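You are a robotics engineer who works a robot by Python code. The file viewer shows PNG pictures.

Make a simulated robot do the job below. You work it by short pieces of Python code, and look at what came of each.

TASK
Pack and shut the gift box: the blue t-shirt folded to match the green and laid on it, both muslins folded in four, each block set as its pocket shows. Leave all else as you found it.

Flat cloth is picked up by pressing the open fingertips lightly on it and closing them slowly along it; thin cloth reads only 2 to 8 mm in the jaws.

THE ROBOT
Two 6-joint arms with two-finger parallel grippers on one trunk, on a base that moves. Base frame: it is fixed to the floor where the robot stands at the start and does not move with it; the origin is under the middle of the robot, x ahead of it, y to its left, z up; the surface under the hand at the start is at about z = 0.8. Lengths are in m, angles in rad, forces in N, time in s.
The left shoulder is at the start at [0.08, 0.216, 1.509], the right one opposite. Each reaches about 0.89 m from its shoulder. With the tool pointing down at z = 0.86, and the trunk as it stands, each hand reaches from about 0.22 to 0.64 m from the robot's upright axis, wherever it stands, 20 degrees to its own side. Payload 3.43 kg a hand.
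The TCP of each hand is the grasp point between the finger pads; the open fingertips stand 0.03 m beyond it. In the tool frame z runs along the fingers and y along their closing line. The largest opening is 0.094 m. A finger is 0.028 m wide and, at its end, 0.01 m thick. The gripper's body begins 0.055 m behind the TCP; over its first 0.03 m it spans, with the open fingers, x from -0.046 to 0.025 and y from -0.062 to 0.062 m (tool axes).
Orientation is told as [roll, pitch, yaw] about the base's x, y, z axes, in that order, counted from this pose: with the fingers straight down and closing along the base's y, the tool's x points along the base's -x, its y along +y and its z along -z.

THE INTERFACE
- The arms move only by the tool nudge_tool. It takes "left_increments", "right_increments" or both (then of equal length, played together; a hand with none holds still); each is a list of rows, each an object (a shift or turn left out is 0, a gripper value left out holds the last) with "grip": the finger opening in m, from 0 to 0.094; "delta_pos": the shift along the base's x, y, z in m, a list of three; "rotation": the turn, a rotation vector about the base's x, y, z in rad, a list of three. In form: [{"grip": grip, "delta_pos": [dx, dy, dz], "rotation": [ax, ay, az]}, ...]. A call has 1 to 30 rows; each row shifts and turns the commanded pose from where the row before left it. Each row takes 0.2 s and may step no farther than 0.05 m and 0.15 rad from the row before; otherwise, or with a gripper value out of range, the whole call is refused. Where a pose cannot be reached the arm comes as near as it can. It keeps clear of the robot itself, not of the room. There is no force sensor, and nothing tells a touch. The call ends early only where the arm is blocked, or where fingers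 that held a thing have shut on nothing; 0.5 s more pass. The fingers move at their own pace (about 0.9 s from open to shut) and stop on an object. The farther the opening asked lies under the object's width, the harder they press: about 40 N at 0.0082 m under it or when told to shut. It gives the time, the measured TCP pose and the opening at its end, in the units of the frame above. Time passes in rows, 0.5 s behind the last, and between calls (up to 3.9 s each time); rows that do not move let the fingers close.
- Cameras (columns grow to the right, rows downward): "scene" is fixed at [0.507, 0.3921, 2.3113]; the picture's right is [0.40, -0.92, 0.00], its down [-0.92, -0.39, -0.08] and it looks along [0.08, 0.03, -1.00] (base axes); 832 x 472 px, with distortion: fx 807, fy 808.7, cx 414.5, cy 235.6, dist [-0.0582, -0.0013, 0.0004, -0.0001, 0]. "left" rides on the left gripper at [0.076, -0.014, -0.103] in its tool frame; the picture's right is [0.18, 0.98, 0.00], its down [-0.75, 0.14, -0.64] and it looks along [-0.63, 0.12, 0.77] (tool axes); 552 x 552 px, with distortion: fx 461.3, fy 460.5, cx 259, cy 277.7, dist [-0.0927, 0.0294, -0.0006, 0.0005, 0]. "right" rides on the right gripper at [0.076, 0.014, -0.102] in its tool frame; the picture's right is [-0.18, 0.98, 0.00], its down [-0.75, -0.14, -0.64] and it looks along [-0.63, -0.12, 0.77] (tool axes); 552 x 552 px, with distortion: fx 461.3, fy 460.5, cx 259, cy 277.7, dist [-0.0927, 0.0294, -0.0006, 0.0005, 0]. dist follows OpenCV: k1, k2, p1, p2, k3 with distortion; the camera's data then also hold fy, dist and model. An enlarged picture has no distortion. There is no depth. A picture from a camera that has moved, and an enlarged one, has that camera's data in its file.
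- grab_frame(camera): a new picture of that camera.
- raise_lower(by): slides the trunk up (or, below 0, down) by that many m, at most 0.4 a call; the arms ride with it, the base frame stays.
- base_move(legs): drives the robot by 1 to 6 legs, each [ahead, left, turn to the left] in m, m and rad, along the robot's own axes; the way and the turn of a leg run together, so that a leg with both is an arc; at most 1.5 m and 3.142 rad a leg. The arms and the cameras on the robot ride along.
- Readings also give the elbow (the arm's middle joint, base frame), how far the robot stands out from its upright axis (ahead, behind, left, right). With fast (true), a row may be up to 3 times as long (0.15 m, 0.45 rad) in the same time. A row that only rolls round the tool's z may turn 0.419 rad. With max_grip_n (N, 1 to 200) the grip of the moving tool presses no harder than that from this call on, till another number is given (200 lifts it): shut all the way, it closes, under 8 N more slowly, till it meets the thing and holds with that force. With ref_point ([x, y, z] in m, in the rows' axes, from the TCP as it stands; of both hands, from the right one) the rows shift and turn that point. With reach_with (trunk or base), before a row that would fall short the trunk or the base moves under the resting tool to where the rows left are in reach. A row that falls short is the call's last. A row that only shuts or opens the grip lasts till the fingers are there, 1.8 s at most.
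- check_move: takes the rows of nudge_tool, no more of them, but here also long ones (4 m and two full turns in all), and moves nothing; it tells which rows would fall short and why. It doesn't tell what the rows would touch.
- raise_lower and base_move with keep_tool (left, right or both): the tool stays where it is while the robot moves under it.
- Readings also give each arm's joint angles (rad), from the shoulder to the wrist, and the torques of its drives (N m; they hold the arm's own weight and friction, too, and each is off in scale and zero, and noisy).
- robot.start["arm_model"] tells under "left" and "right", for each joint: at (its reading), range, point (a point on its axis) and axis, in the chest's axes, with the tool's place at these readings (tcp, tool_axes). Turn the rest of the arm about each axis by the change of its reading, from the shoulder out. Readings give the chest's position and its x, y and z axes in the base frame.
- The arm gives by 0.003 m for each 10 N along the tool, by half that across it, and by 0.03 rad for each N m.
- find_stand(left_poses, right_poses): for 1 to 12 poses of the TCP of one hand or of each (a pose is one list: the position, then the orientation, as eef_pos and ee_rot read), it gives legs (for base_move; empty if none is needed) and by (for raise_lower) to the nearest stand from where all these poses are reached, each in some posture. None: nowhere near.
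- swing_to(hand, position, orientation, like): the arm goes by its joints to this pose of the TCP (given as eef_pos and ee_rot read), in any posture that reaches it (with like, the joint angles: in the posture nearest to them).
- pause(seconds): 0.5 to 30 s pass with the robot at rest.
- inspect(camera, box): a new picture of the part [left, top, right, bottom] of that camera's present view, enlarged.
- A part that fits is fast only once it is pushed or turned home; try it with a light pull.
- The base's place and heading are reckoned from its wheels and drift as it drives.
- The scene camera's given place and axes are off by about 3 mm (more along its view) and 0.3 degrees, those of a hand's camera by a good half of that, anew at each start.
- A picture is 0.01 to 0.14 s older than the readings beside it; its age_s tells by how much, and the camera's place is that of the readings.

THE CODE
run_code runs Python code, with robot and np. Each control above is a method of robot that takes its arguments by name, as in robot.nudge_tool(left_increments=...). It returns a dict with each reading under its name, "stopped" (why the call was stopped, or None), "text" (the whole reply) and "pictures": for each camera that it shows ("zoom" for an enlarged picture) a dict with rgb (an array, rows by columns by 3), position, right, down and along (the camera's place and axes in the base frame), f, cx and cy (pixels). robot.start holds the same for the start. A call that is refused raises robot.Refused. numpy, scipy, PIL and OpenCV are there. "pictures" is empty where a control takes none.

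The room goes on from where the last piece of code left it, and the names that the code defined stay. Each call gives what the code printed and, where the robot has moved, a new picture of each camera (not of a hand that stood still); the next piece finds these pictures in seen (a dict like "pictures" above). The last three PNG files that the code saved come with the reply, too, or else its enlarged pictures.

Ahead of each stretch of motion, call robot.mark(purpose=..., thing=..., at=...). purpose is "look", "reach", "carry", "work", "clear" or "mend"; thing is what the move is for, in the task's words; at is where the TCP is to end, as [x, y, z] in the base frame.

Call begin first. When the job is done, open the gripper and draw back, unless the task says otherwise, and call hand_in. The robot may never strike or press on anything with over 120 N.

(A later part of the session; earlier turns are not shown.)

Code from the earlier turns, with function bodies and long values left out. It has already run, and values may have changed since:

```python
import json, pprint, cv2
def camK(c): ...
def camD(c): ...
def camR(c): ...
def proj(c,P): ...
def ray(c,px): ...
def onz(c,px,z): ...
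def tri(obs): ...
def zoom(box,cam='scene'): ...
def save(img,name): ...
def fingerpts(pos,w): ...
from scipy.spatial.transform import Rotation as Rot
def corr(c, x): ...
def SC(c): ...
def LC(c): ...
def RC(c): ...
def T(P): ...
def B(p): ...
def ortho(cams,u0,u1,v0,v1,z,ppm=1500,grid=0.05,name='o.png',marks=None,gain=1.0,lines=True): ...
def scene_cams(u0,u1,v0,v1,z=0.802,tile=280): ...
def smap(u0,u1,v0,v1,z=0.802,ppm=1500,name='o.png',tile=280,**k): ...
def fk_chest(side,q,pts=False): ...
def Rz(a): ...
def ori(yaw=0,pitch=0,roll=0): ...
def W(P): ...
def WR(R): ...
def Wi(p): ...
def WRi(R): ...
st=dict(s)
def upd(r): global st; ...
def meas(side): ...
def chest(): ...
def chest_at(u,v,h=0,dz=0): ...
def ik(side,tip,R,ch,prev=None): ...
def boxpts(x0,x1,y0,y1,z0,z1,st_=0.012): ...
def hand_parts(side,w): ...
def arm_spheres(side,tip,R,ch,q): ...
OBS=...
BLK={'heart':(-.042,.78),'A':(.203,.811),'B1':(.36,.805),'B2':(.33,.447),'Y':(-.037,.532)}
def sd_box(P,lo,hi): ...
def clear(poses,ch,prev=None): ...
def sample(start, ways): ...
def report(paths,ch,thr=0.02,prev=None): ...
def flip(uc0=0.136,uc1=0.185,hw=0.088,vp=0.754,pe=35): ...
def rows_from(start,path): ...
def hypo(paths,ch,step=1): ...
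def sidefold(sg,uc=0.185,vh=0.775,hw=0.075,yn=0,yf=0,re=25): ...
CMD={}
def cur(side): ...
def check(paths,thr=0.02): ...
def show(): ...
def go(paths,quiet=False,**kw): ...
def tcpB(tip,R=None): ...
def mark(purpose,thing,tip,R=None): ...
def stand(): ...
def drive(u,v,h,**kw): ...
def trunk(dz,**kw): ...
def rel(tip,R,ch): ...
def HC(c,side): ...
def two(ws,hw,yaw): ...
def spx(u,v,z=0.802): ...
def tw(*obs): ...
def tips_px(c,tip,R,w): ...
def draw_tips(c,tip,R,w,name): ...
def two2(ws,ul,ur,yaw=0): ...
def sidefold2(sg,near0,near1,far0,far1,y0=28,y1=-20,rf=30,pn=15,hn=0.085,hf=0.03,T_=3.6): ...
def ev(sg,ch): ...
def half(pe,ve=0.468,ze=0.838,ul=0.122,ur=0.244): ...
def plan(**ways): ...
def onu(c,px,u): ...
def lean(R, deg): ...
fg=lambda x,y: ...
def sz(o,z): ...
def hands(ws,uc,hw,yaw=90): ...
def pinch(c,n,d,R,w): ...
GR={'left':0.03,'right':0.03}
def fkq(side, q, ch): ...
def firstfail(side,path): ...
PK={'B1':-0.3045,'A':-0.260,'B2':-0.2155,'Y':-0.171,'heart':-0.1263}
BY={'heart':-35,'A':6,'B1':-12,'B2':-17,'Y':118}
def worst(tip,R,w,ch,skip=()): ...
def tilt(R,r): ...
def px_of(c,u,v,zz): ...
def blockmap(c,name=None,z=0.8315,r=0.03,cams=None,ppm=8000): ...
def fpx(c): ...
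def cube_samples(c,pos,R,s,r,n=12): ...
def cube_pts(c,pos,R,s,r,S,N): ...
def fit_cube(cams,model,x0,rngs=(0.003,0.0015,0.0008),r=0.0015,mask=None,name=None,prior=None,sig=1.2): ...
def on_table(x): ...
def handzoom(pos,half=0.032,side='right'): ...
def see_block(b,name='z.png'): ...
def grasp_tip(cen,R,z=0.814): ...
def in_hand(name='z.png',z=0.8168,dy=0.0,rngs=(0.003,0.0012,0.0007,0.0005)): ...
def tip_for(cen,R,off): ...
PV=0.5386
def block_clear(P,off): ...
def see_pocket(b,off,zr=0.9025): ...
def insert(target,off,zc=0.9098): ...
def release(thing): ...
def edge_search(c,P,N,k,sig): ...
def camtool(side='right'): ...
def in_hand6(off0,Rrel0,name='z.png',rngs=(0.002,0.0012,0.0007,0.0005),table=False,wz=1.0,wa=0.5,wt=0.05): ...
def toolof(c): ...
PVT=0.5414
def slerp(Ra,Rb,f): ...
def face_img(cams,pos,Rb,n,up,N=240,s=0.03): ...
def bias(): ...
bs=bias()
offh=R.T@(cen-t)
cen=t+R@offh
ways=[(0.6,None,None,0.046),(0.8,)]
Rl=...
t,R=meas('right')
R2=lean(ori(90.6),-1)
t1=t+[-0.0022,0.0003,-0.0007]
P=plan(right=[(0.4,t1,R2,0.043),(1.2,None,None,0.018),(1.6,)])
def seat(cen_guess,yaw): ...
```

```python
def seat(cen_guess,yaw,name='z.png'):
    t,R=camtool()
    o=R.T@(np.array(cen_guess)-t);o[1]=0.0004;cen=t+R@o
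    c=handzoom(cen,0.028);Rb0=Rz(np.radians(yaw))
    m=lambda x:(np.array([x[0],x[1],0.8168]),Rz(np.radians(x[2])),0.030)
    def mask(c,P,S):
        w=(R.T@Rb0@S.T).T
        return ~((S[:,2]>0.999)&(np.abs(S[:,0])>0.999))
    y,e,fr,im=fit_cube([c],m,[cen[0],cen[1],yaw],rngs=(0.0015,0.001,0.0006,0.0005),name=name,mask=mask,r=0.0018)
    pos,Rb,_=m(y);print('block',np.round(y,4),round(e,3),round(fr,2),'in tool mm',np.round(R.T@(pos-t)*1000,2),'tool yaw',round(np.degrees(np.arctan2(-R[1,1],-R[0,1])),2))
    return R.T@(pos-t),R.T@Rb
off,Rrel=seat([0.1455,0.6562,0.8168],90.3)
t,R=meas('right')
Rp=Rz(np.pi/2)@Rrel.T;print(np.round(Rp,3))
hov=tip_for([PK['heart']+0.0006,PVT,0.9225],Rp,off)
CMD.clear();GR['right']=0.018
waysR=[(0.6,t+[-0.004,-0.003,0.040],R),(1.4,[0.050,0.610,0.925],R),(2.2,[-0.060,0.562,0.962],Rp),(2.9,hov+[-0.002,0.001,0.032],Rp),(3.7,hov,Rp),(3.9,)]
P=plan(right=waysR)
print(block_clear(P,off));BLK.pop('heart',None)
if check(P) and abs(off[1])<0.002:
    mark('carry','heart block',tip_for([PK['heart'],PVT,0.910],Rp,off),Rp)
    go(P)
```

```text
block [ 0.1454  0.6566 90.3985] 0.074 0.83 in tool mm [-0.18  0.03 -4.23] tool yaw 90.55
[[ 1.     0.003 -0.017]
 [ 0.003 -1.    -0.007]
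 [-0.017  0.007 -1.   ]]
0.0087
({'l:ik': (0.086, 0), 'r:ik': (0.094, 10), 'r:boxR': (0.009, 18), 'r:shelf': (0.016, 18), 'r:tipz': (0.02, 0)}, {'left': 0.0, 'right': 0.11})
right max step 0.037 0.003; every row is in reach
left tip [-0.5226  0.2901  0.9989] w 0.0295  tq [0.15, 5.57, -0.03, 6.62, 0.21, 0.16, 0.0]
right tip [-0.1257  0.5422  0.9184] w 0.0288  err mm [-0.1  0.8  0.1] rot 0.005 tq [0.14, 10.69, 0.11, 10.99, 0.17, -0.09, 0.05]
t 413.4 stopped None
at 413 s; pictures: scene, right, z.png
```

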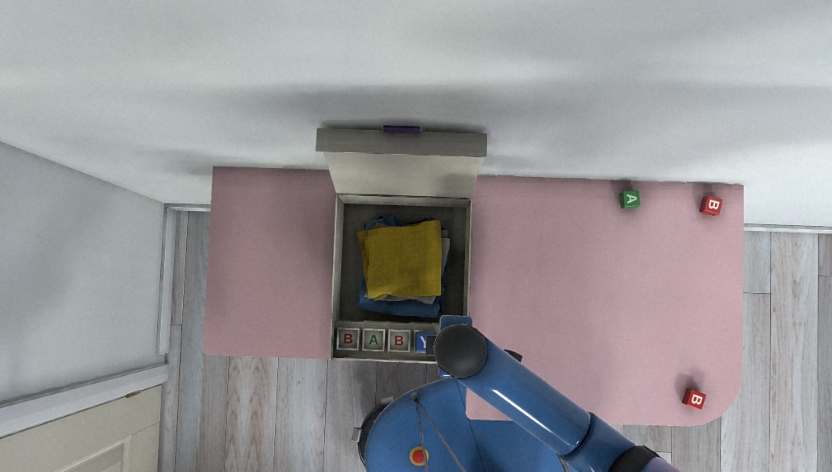

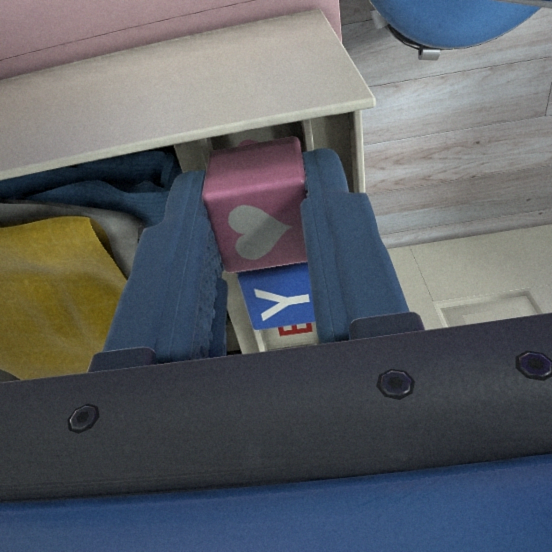

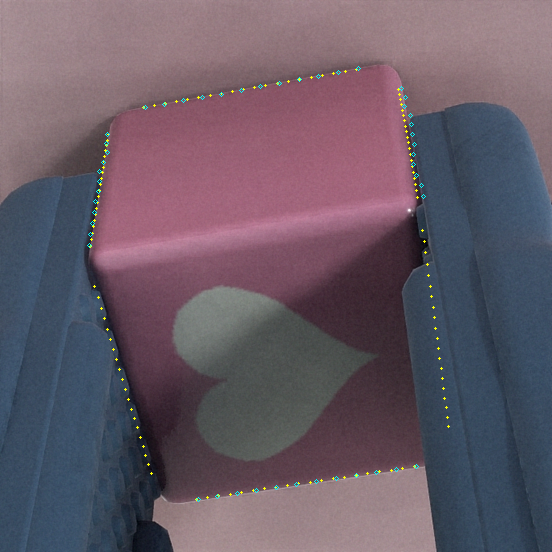

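```python
def see_pocket(b,off,zr=0.9025,du=0.0005,dv=0.0009):
    t,R=camtool();cen=t+R@off
    c0=HC(robot.grab_frame(camera='right')['pictures']['right'],'right')
    c=handzoom([PK[b]+0.02,PV,zr],0.045)
    ppm=8000;u0=PK[b]-0.03;u1=PK[b]+0.075;v0=PV-0.040;v1=PV+0.036
    im=ortho([c0,c],u0,u1,v0,v1,zr,ppm,grid=0,name=None,gain=1.4)
    def rect(cu,cv,h,col):
        pts=np.array([[(cu+a*h-u0)*ppm-.5,(v1-cv-b_*h)*ppm-.5] for a,b_ in((-1,-1),(1,-1),(1,1),(-1,1))])
        cv2.polylines(im,[np.round(pts*16).astype(np.int32)],True,col,1,cv2.LINE_AA,4)
    for k in PK:
        rect(PK[k]+du,PV+dv,0.0191,(0,255,0));rect(PK[k]+du,PV+dv,0.01625,(0,255,0))
    rect(cen[0],cen[1],0.015,(255,0,0))
    save(im,'h.png');print('block centre',np.round(cen,4),'green at',round(PK[b]+du,4),round(PV+dv,4))
    im2=c['rgb'].copy();Rb=R@Rrel
    sm=cube_samples(c,cen,Rb,0.03,0.0018,20);P=cube_pts(c,cen,Rb,0.03,0.0018,np.array([a[0] for a in sm]),np.array([a[1] for a in sm]))[0]
    for p in P: cv2.circle(im2,(int(round(p[0])),int(round(p[1]))),1,(255,255,0),-1)
    save(im2,'z.png');print('block up',np.round(Rb[:,2],3),'yaw',round(np.degrees(np.arctan2(Rb[1,0],Rb[0,0])),2))
    return cen
off[1]=0.0003
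cen=see_pocket('heart',off)
c=handzoom([-0.171,PV,0.925],0.03)
_=ortho(c,-0.2,-0.14,0.51,0.57,0.9245,ppm=8000,grid=0.01,name='y.png')
```

```text
block centre [-0.1266  0.5403  0.9228] green at -0.1258 0.5395
block up [0.005 0.003 1.   ] yaw 89.84
at 413 s; pictures: h.png, z.png, y.png
```

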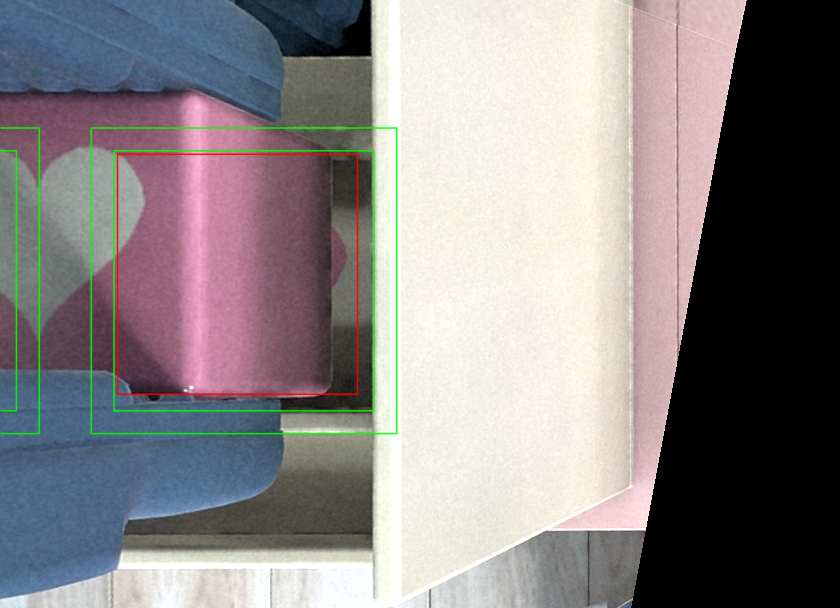

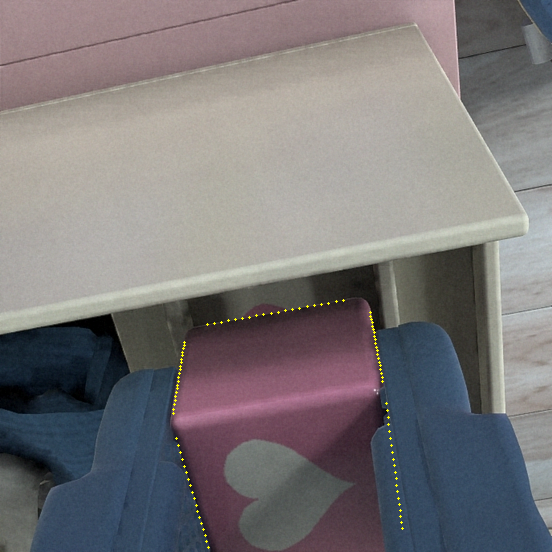

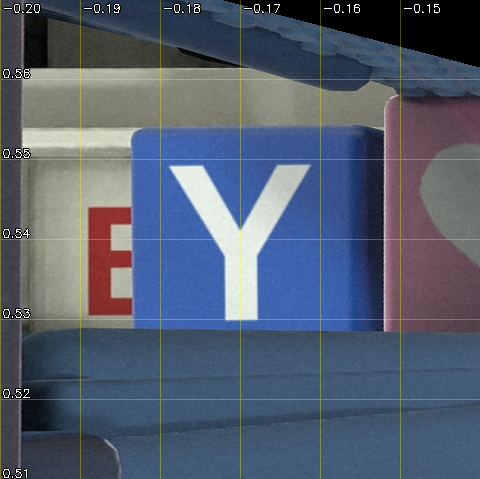

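```python
def insert(target,off,zc=0.9092):
    t,R=meas('right');tc,Rc=camtool();CMD.clear();GR['right']=0.018
    d=np.array([target[0],target[1],zc])-(tc+Rc@off)
    P=plan(right=[(0.4,t+[d[0],d[1],-0.002]),(1.4,t+d),(1.6,)])
    go(P);t,R=camtool();print('block centre',np.round(t+R@off,4))
insert((-0.1257,0.5395),off)
z=handzoom([PK['heart']+0.005,PV,0.905],0.04);save(z['rgb'],'z.png')
```

```text
left tip [-0.5226  0.2901  0.9989] w 0.0295  tq [0.18, 5.47, -0.05, 6.58, 0.19, 0.15, 0.0]
right tip [-0.125   0.5407  0.9045] w 0.0288  err mm [-0.2 -0.6 -0.3] rot 0.000 tq [0.84, 10.25, 0.04, 11.9, 0.21, -0.05, 0.19]
t 415.2 stopped None
block centre [-0.1258  0.5386  0.909 ]
at 415 s; pictures: scene, right, z.png
```

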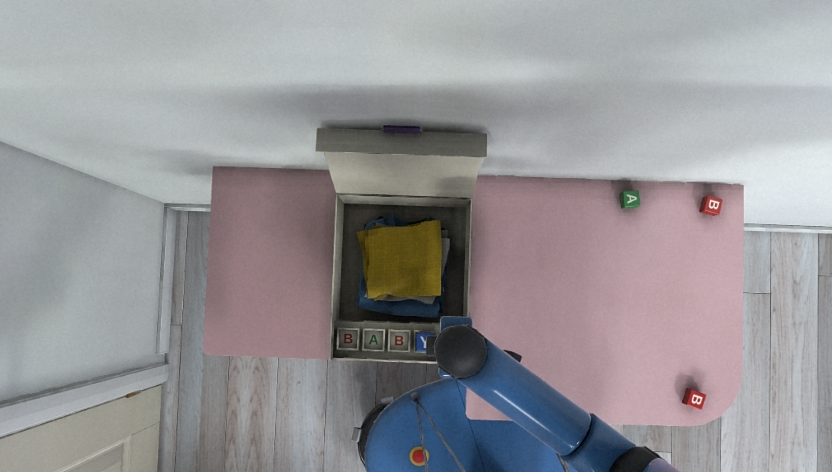

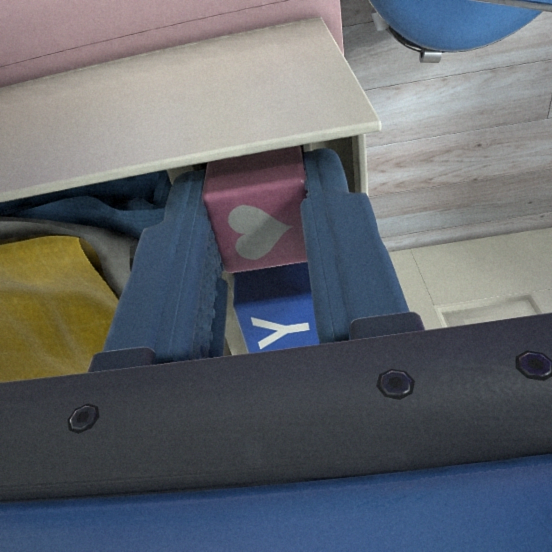

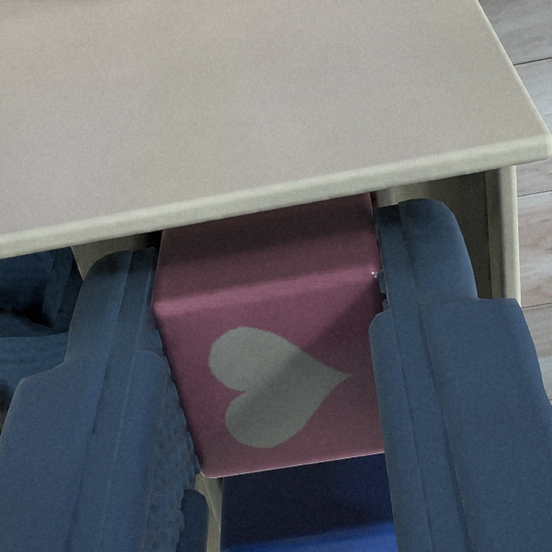

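```python
def release(thing):
    t,R=meas('right');CMD.clear();GR['right']=0.029
    up=t-0.044*R[:,2]
    P=plan(right=[(0.6,t,R,0.044),(0.8,),(1.4,up,R,0.046)])
    mark('clear',thing,up,R);return go(P,quiet=True)
release('heart block')
RA=lean(ori(BY['A']),-15);gA=grasp_tip([*BLK['A'],0.8168],RA,0.816);hov=gA-0.045*RA[:,2]
waysR=[(0.8,[-0.060,0.575,0.965],lean(ori(72),-3),0.048),(1.8,[0.085,0.690,0.940],lean(ori(38),-9),0.048),(2.7,hov+[-0.012,-0.018,0.022],lean(ori(12),-14),0.048),(3.3,hov,RA,0.048)]
P=plan(right=waysR)
if check(P):
    mark('reach','A block',gA,RA)
    go(P)
    x,y=see_block('A')
    _=smap(-0.34,-0.09,0.495,0.585,z=0.924,ppm=4000,grid=0.01,name='o.png',lines=False)
```

```text
({'l:ik': (0.086, 0), 'r:ik': (0.12, 2)}, {'left': 0.0, 'right': 0.14})
right max step 0.043 0.135; every row is in reach
left tip [-0.5224  0.2902  0.999 ] w 0.0295  tq [0.09, 5.47, -0.05, 6.58, 0.21, 0.17, 0.01]
right tip [0.2045 0.7989 0.859 ] w 0.0468  err mm [-0.1  0.3 -0.5] rot 0.007 tq [-1.03, 13.7, -0.47, 11.19, 0.14, 0.21, 0.04]
t 421.9 stopped None
A free z [0.2039 0.8127 6.5576 0.8155] 0.035 1.0
A fixed z [0.2038 0.8119 6.1399] 0.036 0.83 scene [0.2033 0.81  ] 6.5
at 422 s; pictures: scene, right, z.png, o.png
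```

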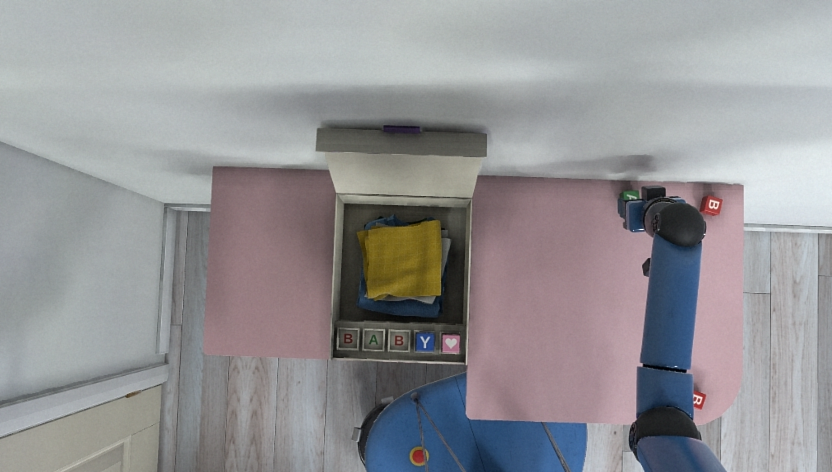

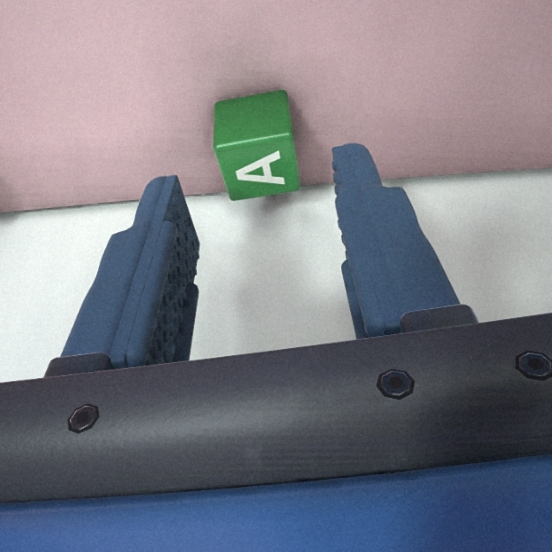

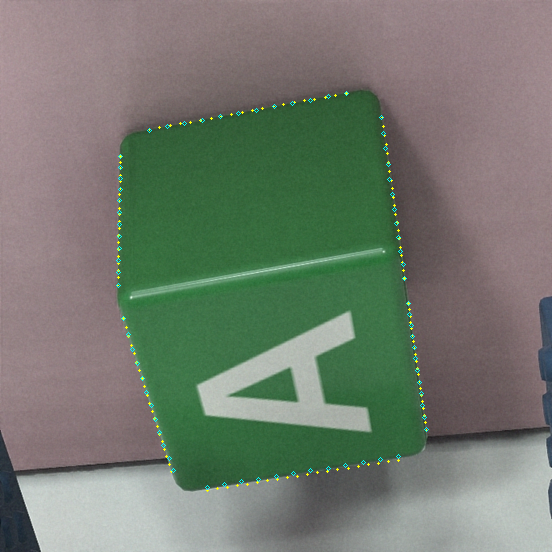

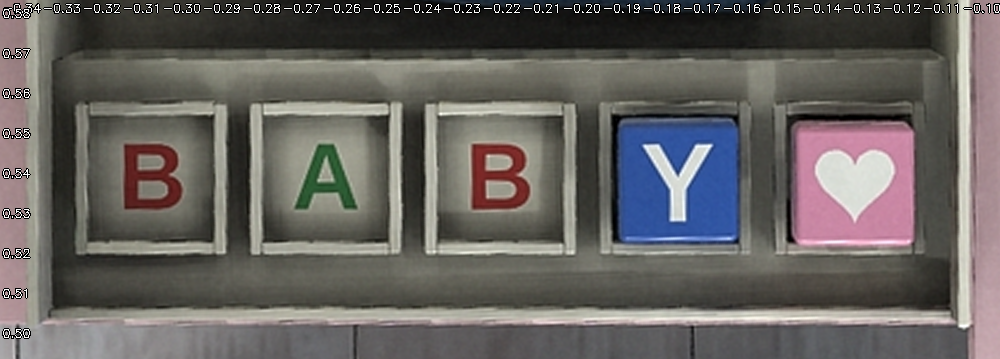

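```python
def grab_block(cen_cam,yaw,ln,ztip):
    bs=bias();cen=np.array([*cen_cam,0.8168])+[bs[0],bs[1],0]
    R=lean(ori(yaw),ln);g=grasp_tip(cen-0.0004*R[:,1],R,ztip)
    CMD.clear();GR['right']=0.048
    P=plan(right=[(0.6,g-0.018*R[:,2],R,0.046),(1.2,g,R,0.044),(1.4,),(2.2,None,None,0.018),(2.6,)])
    if check(P): go(P,max_grip_n=40)
grab_block((0.2039,0.8122),6.4,-15,0.8155)
off,Rrel=seat([0.2039,0.8122,0.8168],6.4)
o6,R6=in_hand6(off,Rrel,name='z6.png',wz=0.0,wa=0.5,wt=0.5,rngs=(0.001,0.0006,0.0005))
```

```text
({'l:ik': (0.086, 0), 'r:wall': (0.011, 5), 'r:tipz': (0.01, 5), 'r:A': (-0.012, 10)}, {'left': 0.0, 'right': 0.05})
right max step 0.011 0.002; every row is in reach
left tip [-0.5225  0.2899  0.9989] w 0.0295  tq [0.16, 5.48, -0.02, 6.68, 0.21, 0.17, 0.0]
right tip [0.2053 0.8124 0.816 ] w 0.0288  err mm [ 0.5 -0.3  0.5] rot 0.003 tq [-0.48, 13.86, -0.35, 9.42, 0.41, -0.17, 0.13]
t 425.0 stopped None
block [0.2046 0.8121 6.4144] 0.069 0.9 in tool mm [-0.04  0.14 -0.52] tool yaw 6.43
change mm/deg [-0.46  0.1   0.8   0.55  0.08 -0.32] 0.048 0.97 in tool mm [-0.5   0.24  0.28] up [-0.011  0.     1.   ] centre [0.2044 0.8127 0.8161]
at 425 s; pictures: scene, right, z.png, z6.png
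```

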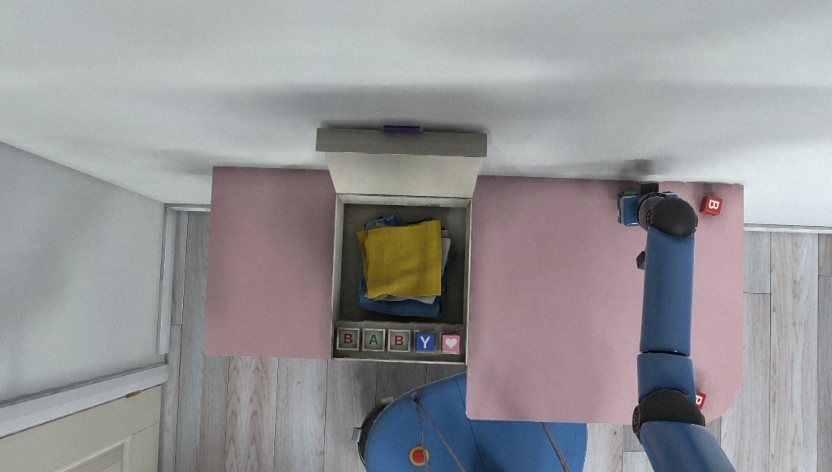

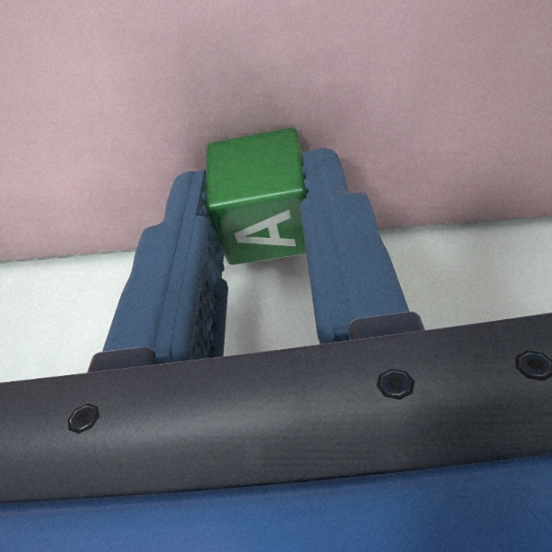

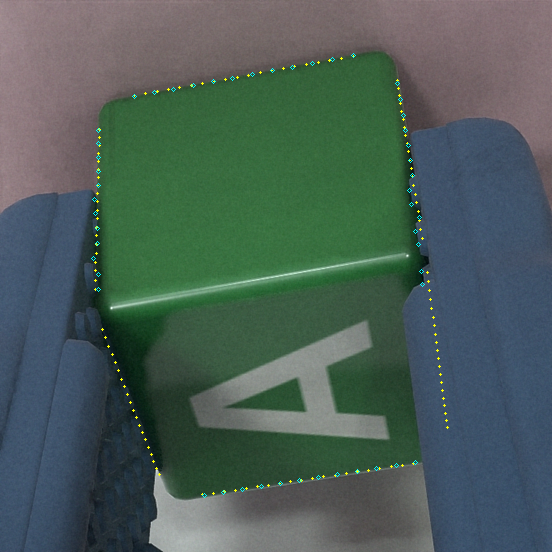

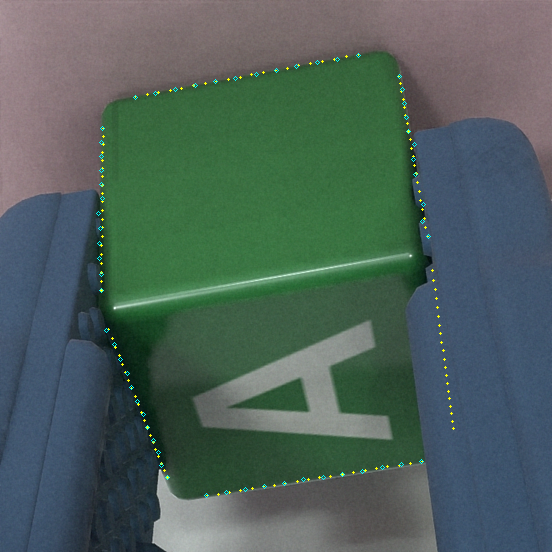

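```python
off=(off+o6)/2
def carry(b,thing,mids):
    global Rp
    t,R=meas('right');Rp=Rz(np.pi/2)@Rrel.T
    hov=tip_for([PK[b]+0.0012,PVT,0.9225],Rp,off)
    CMD.clear();GR['right']=0.018
    ways=[(0.6,t-0.040*R[:,2],R)]+[(tt,p,slerp(R,Rp,f)) for tt,p,f in mids]
    T0=mids[-1][0]
    ways+=[(T0+0.9,hov+[0.008,0.001,0.034],Rp),(T0+1.7,hov,Rp),(T0+1.9,)]
    P=plan(right=ways);print(block_clear(P,off),[round(float(p[0][2]),3) for p in P['right'] if p[0][0]<-0.07]);BLK.pop(b,None)
    if check(P):
        mark('carry',thing,tip_for([PK[b],PVT,0.909],Rp,off),Rp)
        go(P);return True
OBS['set']=([-0.187,0.522,0.894],[-0.110,0.556,0.925])
if carry('A','A block',[(1.5,[0.120,0.725,0.920],0.25),(2.4,[-0.020,0.625,0.962],0.6),(3.2,[-0.150,0.562,0.968],0.9)]):
    cen=see_pocket('A',off)
```

```text
0.0188 [0.967, 0.968, 0.968, 0.967, 0.964, 0.961, 0.957, 0.95, 0.938, 0.927, 0.922, 0.922]
({'l:ik': (0.086, 0), 'r:wall': (0.014, 0), 'r:shelf': (0.017, 24)}, {'left': 0.0, 'right': 0.12})
right max step 0.042 0.129; every row is in reach
left tip [-0.5226  0.2901  0.9989] w 0.0295  tq [0.13, 5.62, 0.0, 6.62, 0.21, 0.15, -0.01]
right tip [-0.2589  0.5417  0.9216] w 0.0288  err mm [-0.3  0.1 -0.7] rot 0.006 tq [-0.33, 15.76, -0.45, 11.71, 0.28, 0.1, 0.14]
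t 430.2 stopped None
block centre [-0.26    0.5398  0.9223] green at -0.2595 0.5395
block up [0.001 0.006 1.   ] yaw 90.23
at 430 s; pictures: scene, right, h.png, z.png
```

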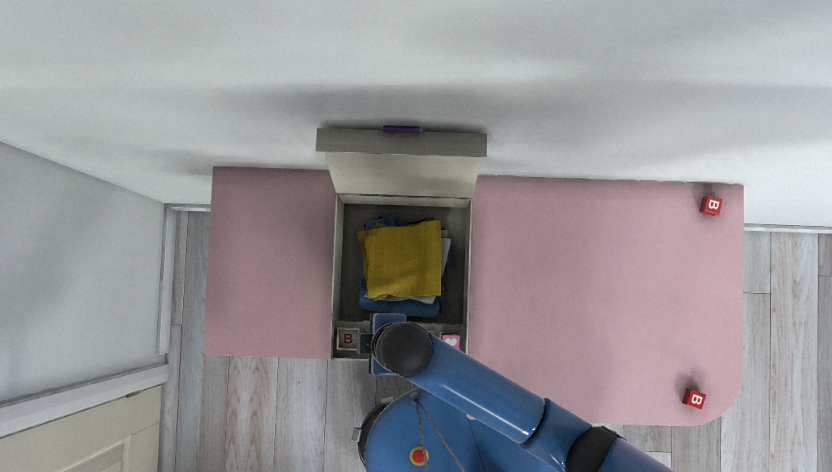

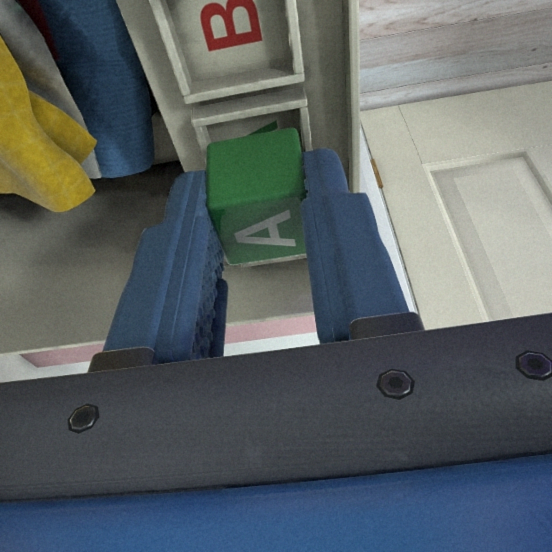

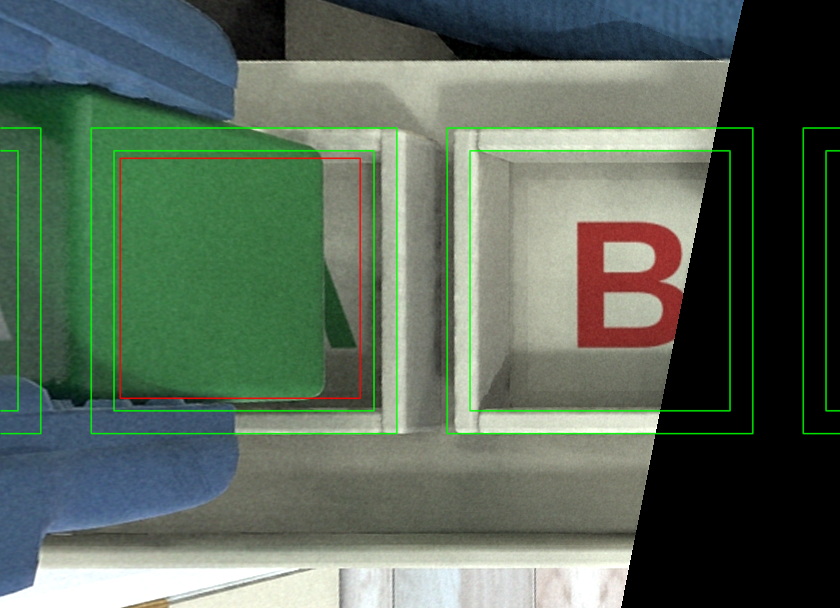

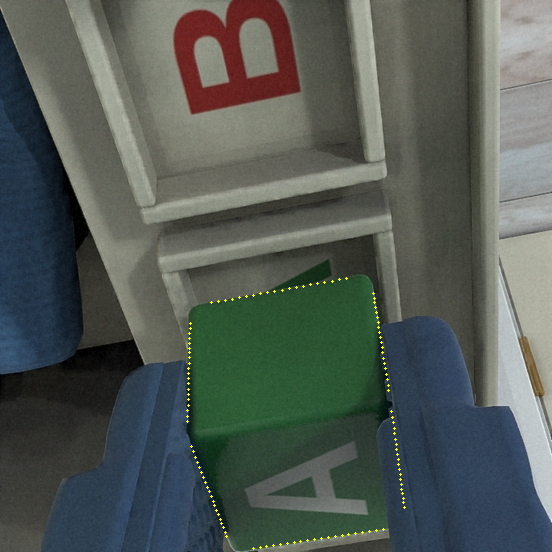

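```python
def insert2(target,off,zc=0.9090):
    t,R=meas('right');tc,Rc=camtool();CMD.clear();GR['right']=0.018
    d=np.array([target[0],target[1],zc])-(tc+Rc@off);e=t+d
    go(plan(right=[(0.4,t+[d[0],d[1],-0.002]),(1.0,e+[0,0,0.005])]),quiet=True)
    err=meas('right')[0]-(e+[0,0,0.005]);print('at rim err',np.round(err*1000,1))
    if err[2]<0.0012: go(plan(right=[(0.6,e)]))
    t,R=camtool();print('block centre',np.round(t+R@off,4))
insert2((-0.2593,0.5395),off)
z=handzoom([PK['A']+0.01,PV,0.905],0.04);save(z['rgb'],'z.png')
```

```text
at rim err [ 0.2 -0.1  0.4]
left tip [-0.5226  0.2901  0.9989] w 0.0295  tq [0.19, 5.46, -0.04, 6.65, 0.22, 0.15, 0.0]
right tip [-0.2581  0.541   0.9089] w 0.0288  err mm [ 0.1 -0.4  0.6] rot 0.000 tq [-0.79, 15.33, 0.16, 11.5, 0.15, 0.21, 0.15]
t 432.7 stopped None
block centre [-0.2593  0.539   0.9096]
at 433 s; pictures: scene, right, z.png
```

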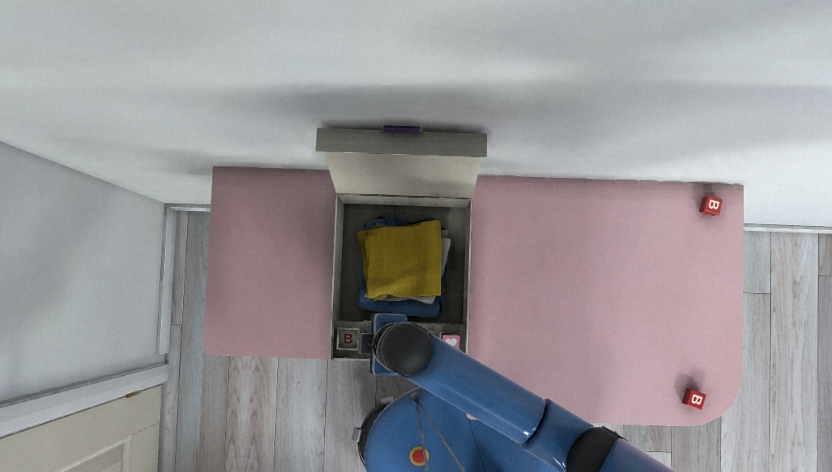

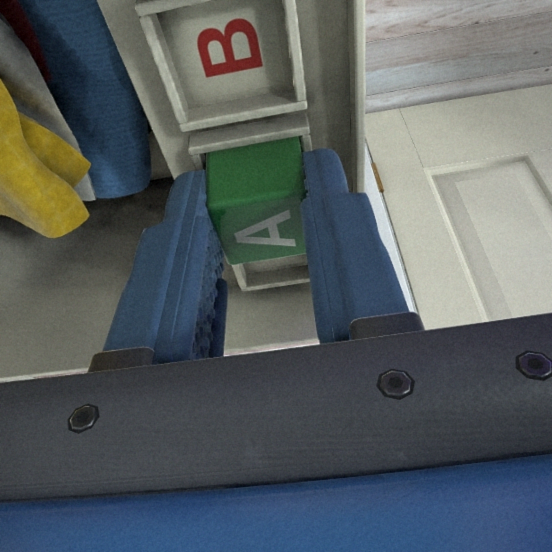

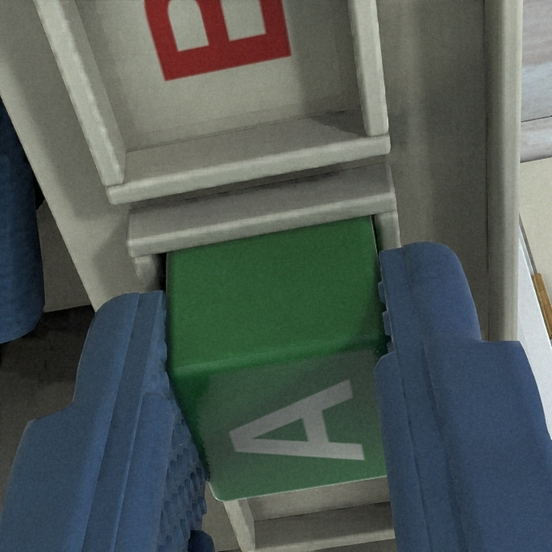

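```python
release('A block')
OBS['set2']=([-0.276,0.522,0.894],[-0.244,0.556,0.925])
RB=lean(ori(BY['B1']),-14);gB=grasp_tip([*BLK['B1'],0.8168],RB,0.8155);hov=gB-0.045*RB[:,2]
waysR=[(0.9,[-0.125,0.570,0.968],lean(ori(70),-14),0.048),(1.9,[0.060,0.650,0.955],lean(ori(40),-14),0.048),(2.9,[0.245,0.735,0.920],lean(ori(10),-14),0.048),(3.7,hov+[-0.014,-0.010,0.018],lean(ori(-9),-14),0.048),(4.3,hov,RB,0.048)]
P=plan(right=waysR)
if check(P):
    mark('reach','B block',gB,RB)
    go(P)
    x,y=see_block('B1')
    _=smap(-0.34,-0.09,0.495,0.585,z=0.924,ppm=4000,grid=0.01,name='o.png',lines=False)
```

```text
({'l:ik': (0.086, 0)}, {'left': 0.0, 'right': 0.14})
right max step 0.044 0.113; every row is in reach
left tip [-0.5224  0.2902  0.999 ] w 0.0295  tq [0.07, 5.4, -0.04, 6.61, 0.19, 0.17, 0.01]
right tip [0.3543 0.7948 0.8595] w 0.0468  err mm [0.2 0.9 0.4] rot 0.007 tq [-0.4, 16.03, 0.02, 11.04, 0.21, 0.01, 0.1]
t 439.9 stopped None
B1 free z [  0.3585   0.8074 -13.3147   0.8152] 0.059 1.0
B1 fixed z [  0.3581   0.8065 -13.7782] 0.068 0.83 scene [0.3564 0.8042] -13.1
at 440 s; pictures: scene, right, z.png, o.png
```

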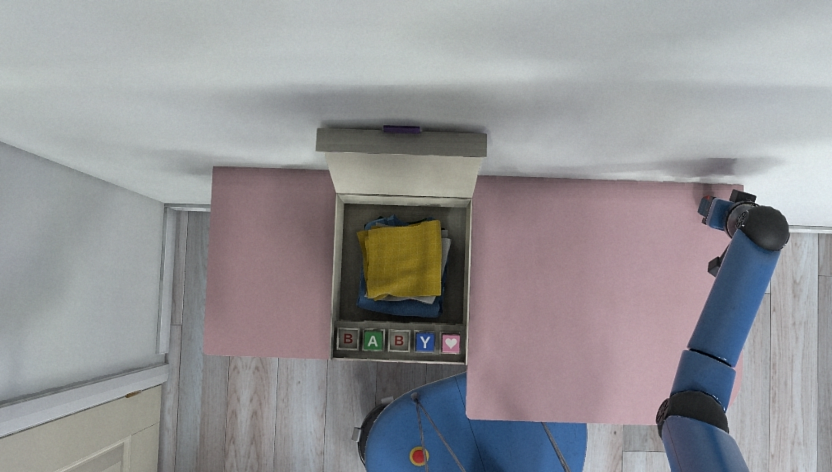

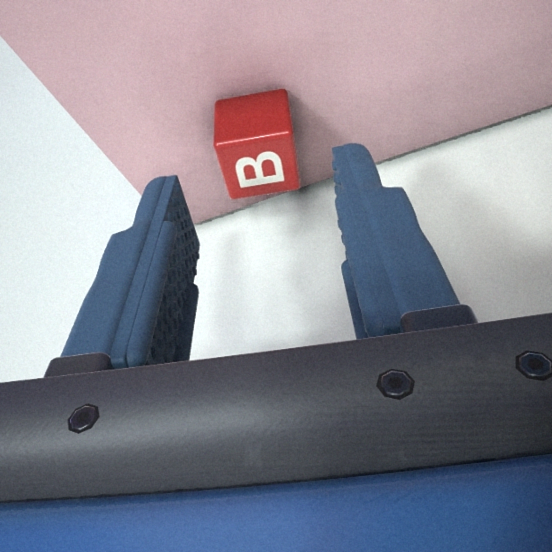

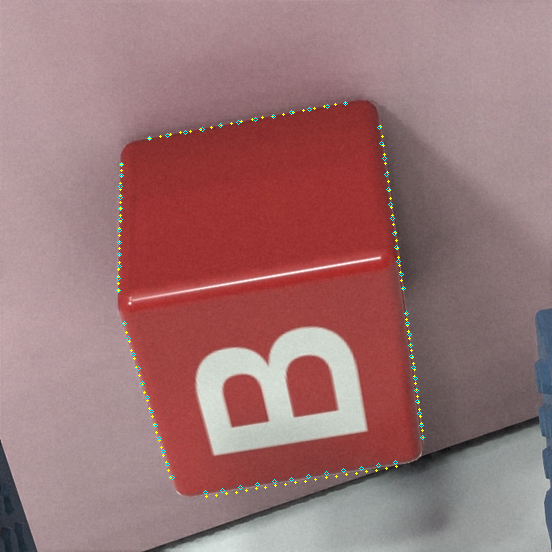

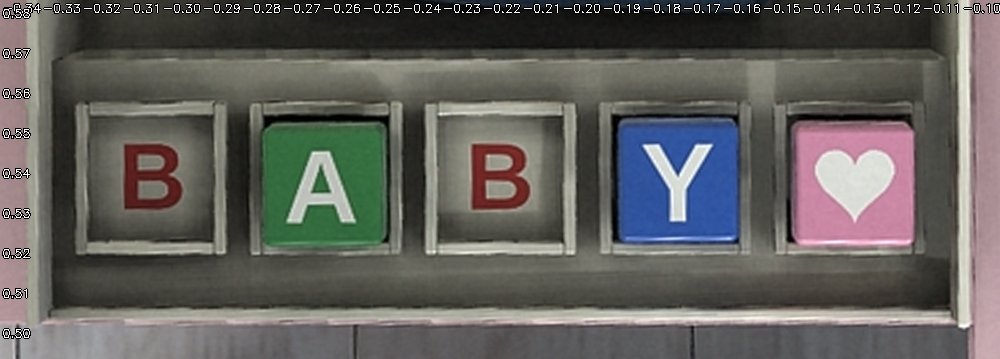

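```python
grab_block((0.3583,0.8069),-13.5,-14,0.8155)
off,Rrel=seat([0.3583,0.8069,0.8168],-13.5)
o6,R6=in_hand6(off,Rrel,name='z6.png',wz=0.0,wa=0.5,wt=0.5,rngs=(0.001,0.0006,0.0005))
```

```text
({'l:ik': (0.086, 0), 'r:wall': (0.014, 5), 'r:tipz': (0.01, 5), 'r:B1': (-0.012, 10)}, {'left': 0.0, 'right': 0.06})
right max step 0.011 0.003; every row is in reach
left tip [-0.5225  0.2901  0.999 ] w 0.0295  tq [0.13, 5.47, -0.05, 6.68, 0.2, 0.15, 0.0]
right tip [0.3587 0.8065 0.8151] w 0.0288  err mm [-0.2 -0.5 -0.4] rot 0.006 tq [-0.19, 17.75, 0.09, 10.21, 0.15, 0.21, 0.03]
t 443.4 stopped None
block [  0.3584   0.8075 -12.9717] 0.064 0.9 in tool mm [-1.04  0.33 -1.3 ] tool yaw -13.25
change mm/deg [-0.39 -0.01  0.28 -0.63  3.76 -0.34] 0.026 0.93 in tool mm [-1.43  0.32 -1.02] up [0.024 0.062 0.998] centre [0.3585 0.8079 0.8166]
at 443 s; pictures: scene, right, z.png, z6.png
```

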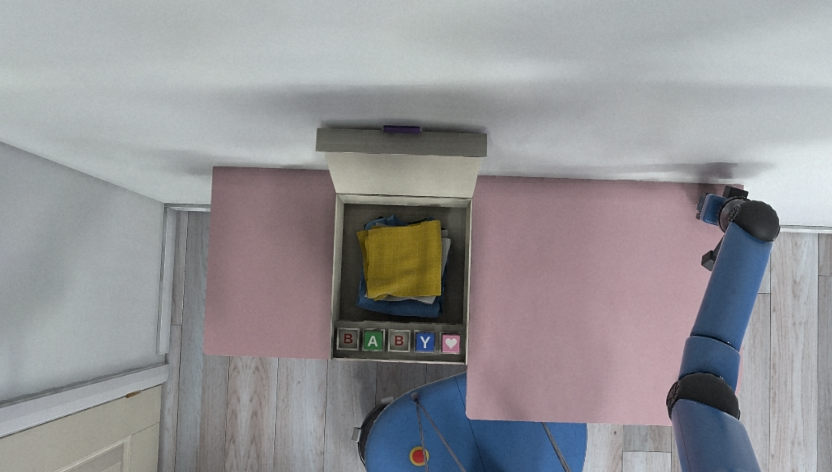

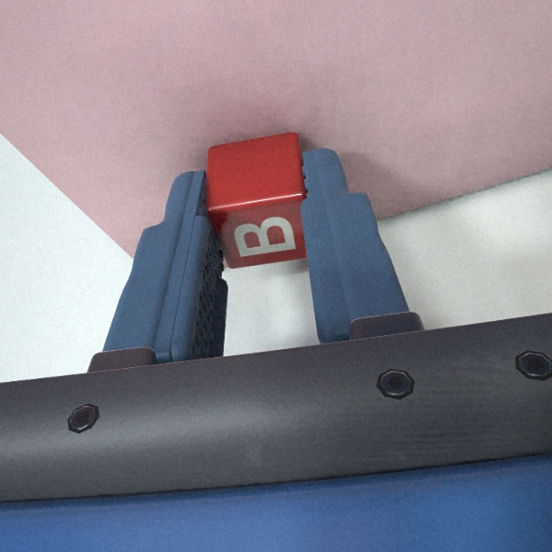

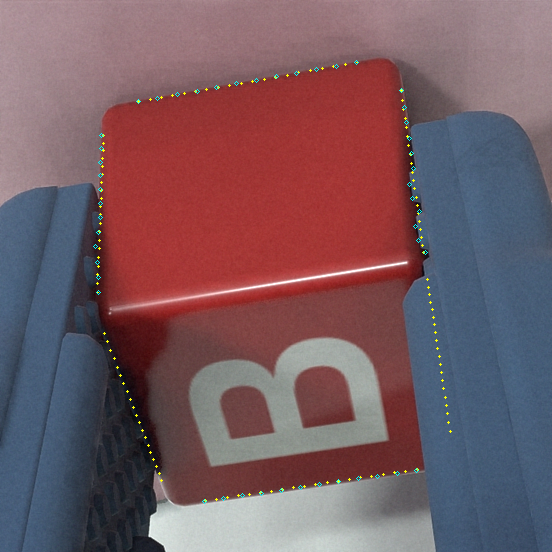

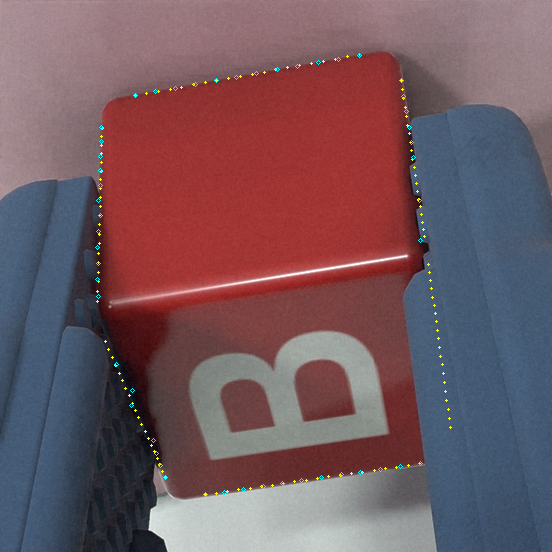

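```python
off=(off+o6)/2;PVT=0.5417
if carry('B1','B block',[(1.5,[0.250,0.735,0.915],0.22),(2.4,[0.075,0.655,0.955],0.5),(3.2,[-0.085,0.590,0.968],0.76),(3.8,[-0.205,0.555,0.968],0.94)]):
    cen=see_pocket('B1',off,du=0.0007,dv=0.0009)
```

```text
0.0065 [0.968, 0.968, 0.968, 0.968, 0.966, 0.964, 0.96, 0.955, 0.948, 0.937, 0.926, 0.921, 0.921]
({'l:ik': (0.086, 0), 'r:wall': (0.016, 0), 'r:boxL': (0.012, 27), 'r:shelf': (0.016, 27), 'r:set2': (0.011, 26), 'r:tipz': (0.02, 0)}, {'left': 0.0, 'right': 0.14})
right max step 0.046 0.13; every row is in reach
left tip [-0.5227  0.2901  0.9989] w 0.0295  tq [0.14, 5.52, -0.01, 6.6, 0.21, 0.16, 0.0]
right tip [-0.3024  0.5416  0.9203] w 0.0288  err mm [-0.1 -0.4 -0.8] rot 0.008 tq [-0.12, 17.91, -0.46, 11.24, 0.31, 0.1, 0.13]
t 449.2 stopped None
block centre [-0.3042  0.5395  0.9221] green at -0.3038 0.5395
block up [0.001 0.008 1.   ] yaw 89.74
at 449 s; pictures: scene, right, h.png, z.png
```

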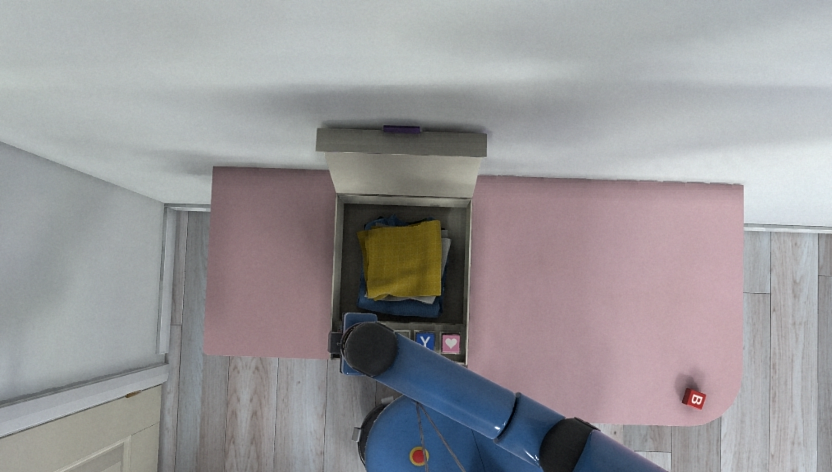

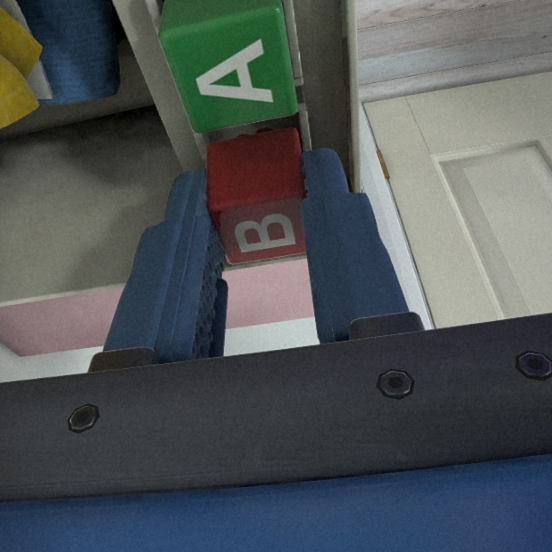

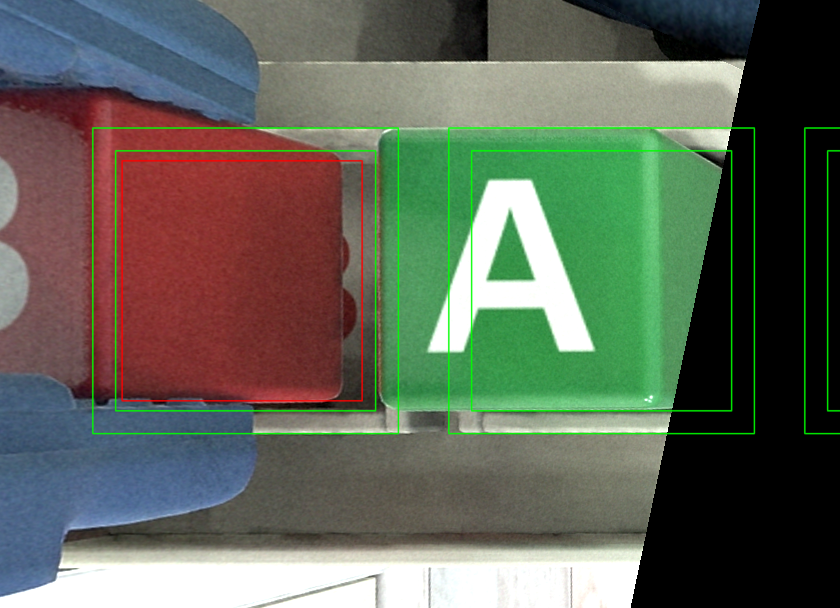

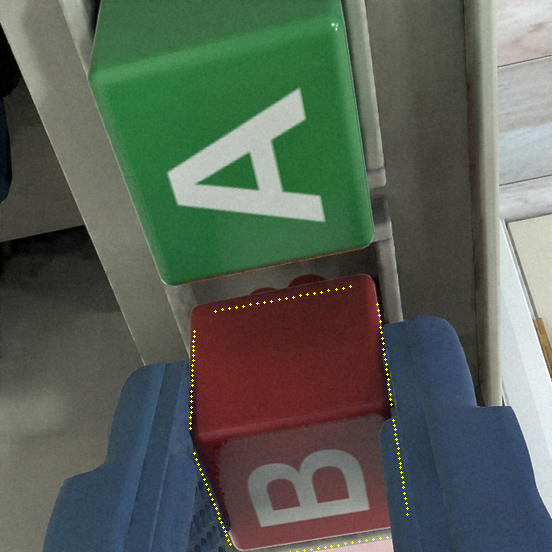

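```python
print(np.round(off*1000,2))
for wz in (0.0,):
    o7,R7=in_hand6(off+[0.001,0,0.0005],Rrel,name='z6.png',wz=wz,wa=1.0,wt=1.0,rngs=(0.0015,0.001,0.0006,0.0005))
t,R=camtool()
c=handzoom(t+R@off,0.028)
# inner edge (top face / front face) as a third line
def fit3(c,o0):
    def m(x): return t+R@(o0+np.array([x[0],x[1],x[2]])/1000),R@Rot.from_rotvec([0,np.radians(x[3]),0]).as_matrix()@Rrel,0.030
    def mask(c,P,S): return ~((S[:,2]>0.999)&(S[:,0]<-0.999))
    x,e,fr,im=fit_cube([c],m,np.zeros(4),rngs=(0.001,0.0006,0.0005),name='z.png',mask=mask,r=0.0018,prior=lambda x:np.array([x[3]*0.05]))
    print(np.round(o0*1000+x[:3],2),round(x[3],2),e,fr,np.round(m(x)[0],4))
fit3(c,o7)
```

```text
[-1.24  0.32 -1.16]
change mm/deg [-0.26  0.1   1.49  0.55  0.26 -0.87] 0.07 0.89 in tool mm [-0.5   0.42  0.83] up [-0.004 -0.005  1.   ] centre [-0.304   0.5394  0.92  ]
[-0.51  0.48  0.63] 1.29 0.11391306679657309 0.9259259259259259 [-0.304   0.5393  0.9202]
at 449 s; pictures: z6.png, z.png
```

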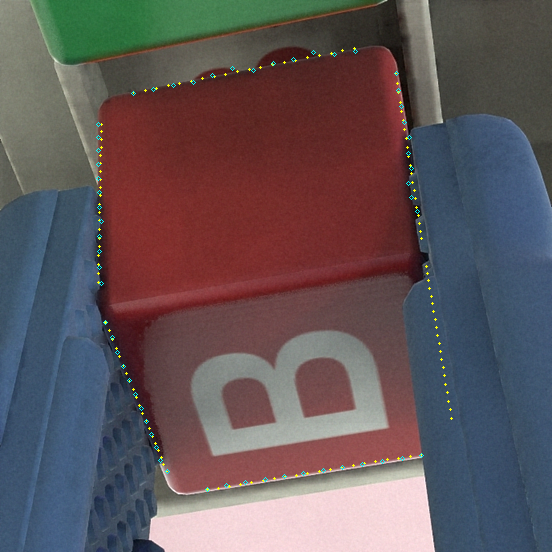

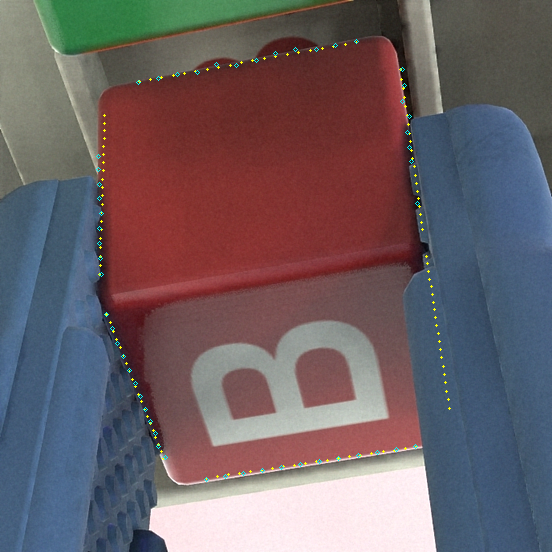

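```python
off=np.array([-0.0004,0.00045,0.0005])
insert2((-0.3035,0.5398),off,zc=0.9092)
z=handzoom([PK['B1']+0.01,PV,0.905],0.04);save(z['rgb'],'z.png')
```

```text
at rim err [-0.1  0.5  1.6]
block centre [-0.3036  0.5404  0.9159]
at 450 s; pictures: scene, right, z.png
```

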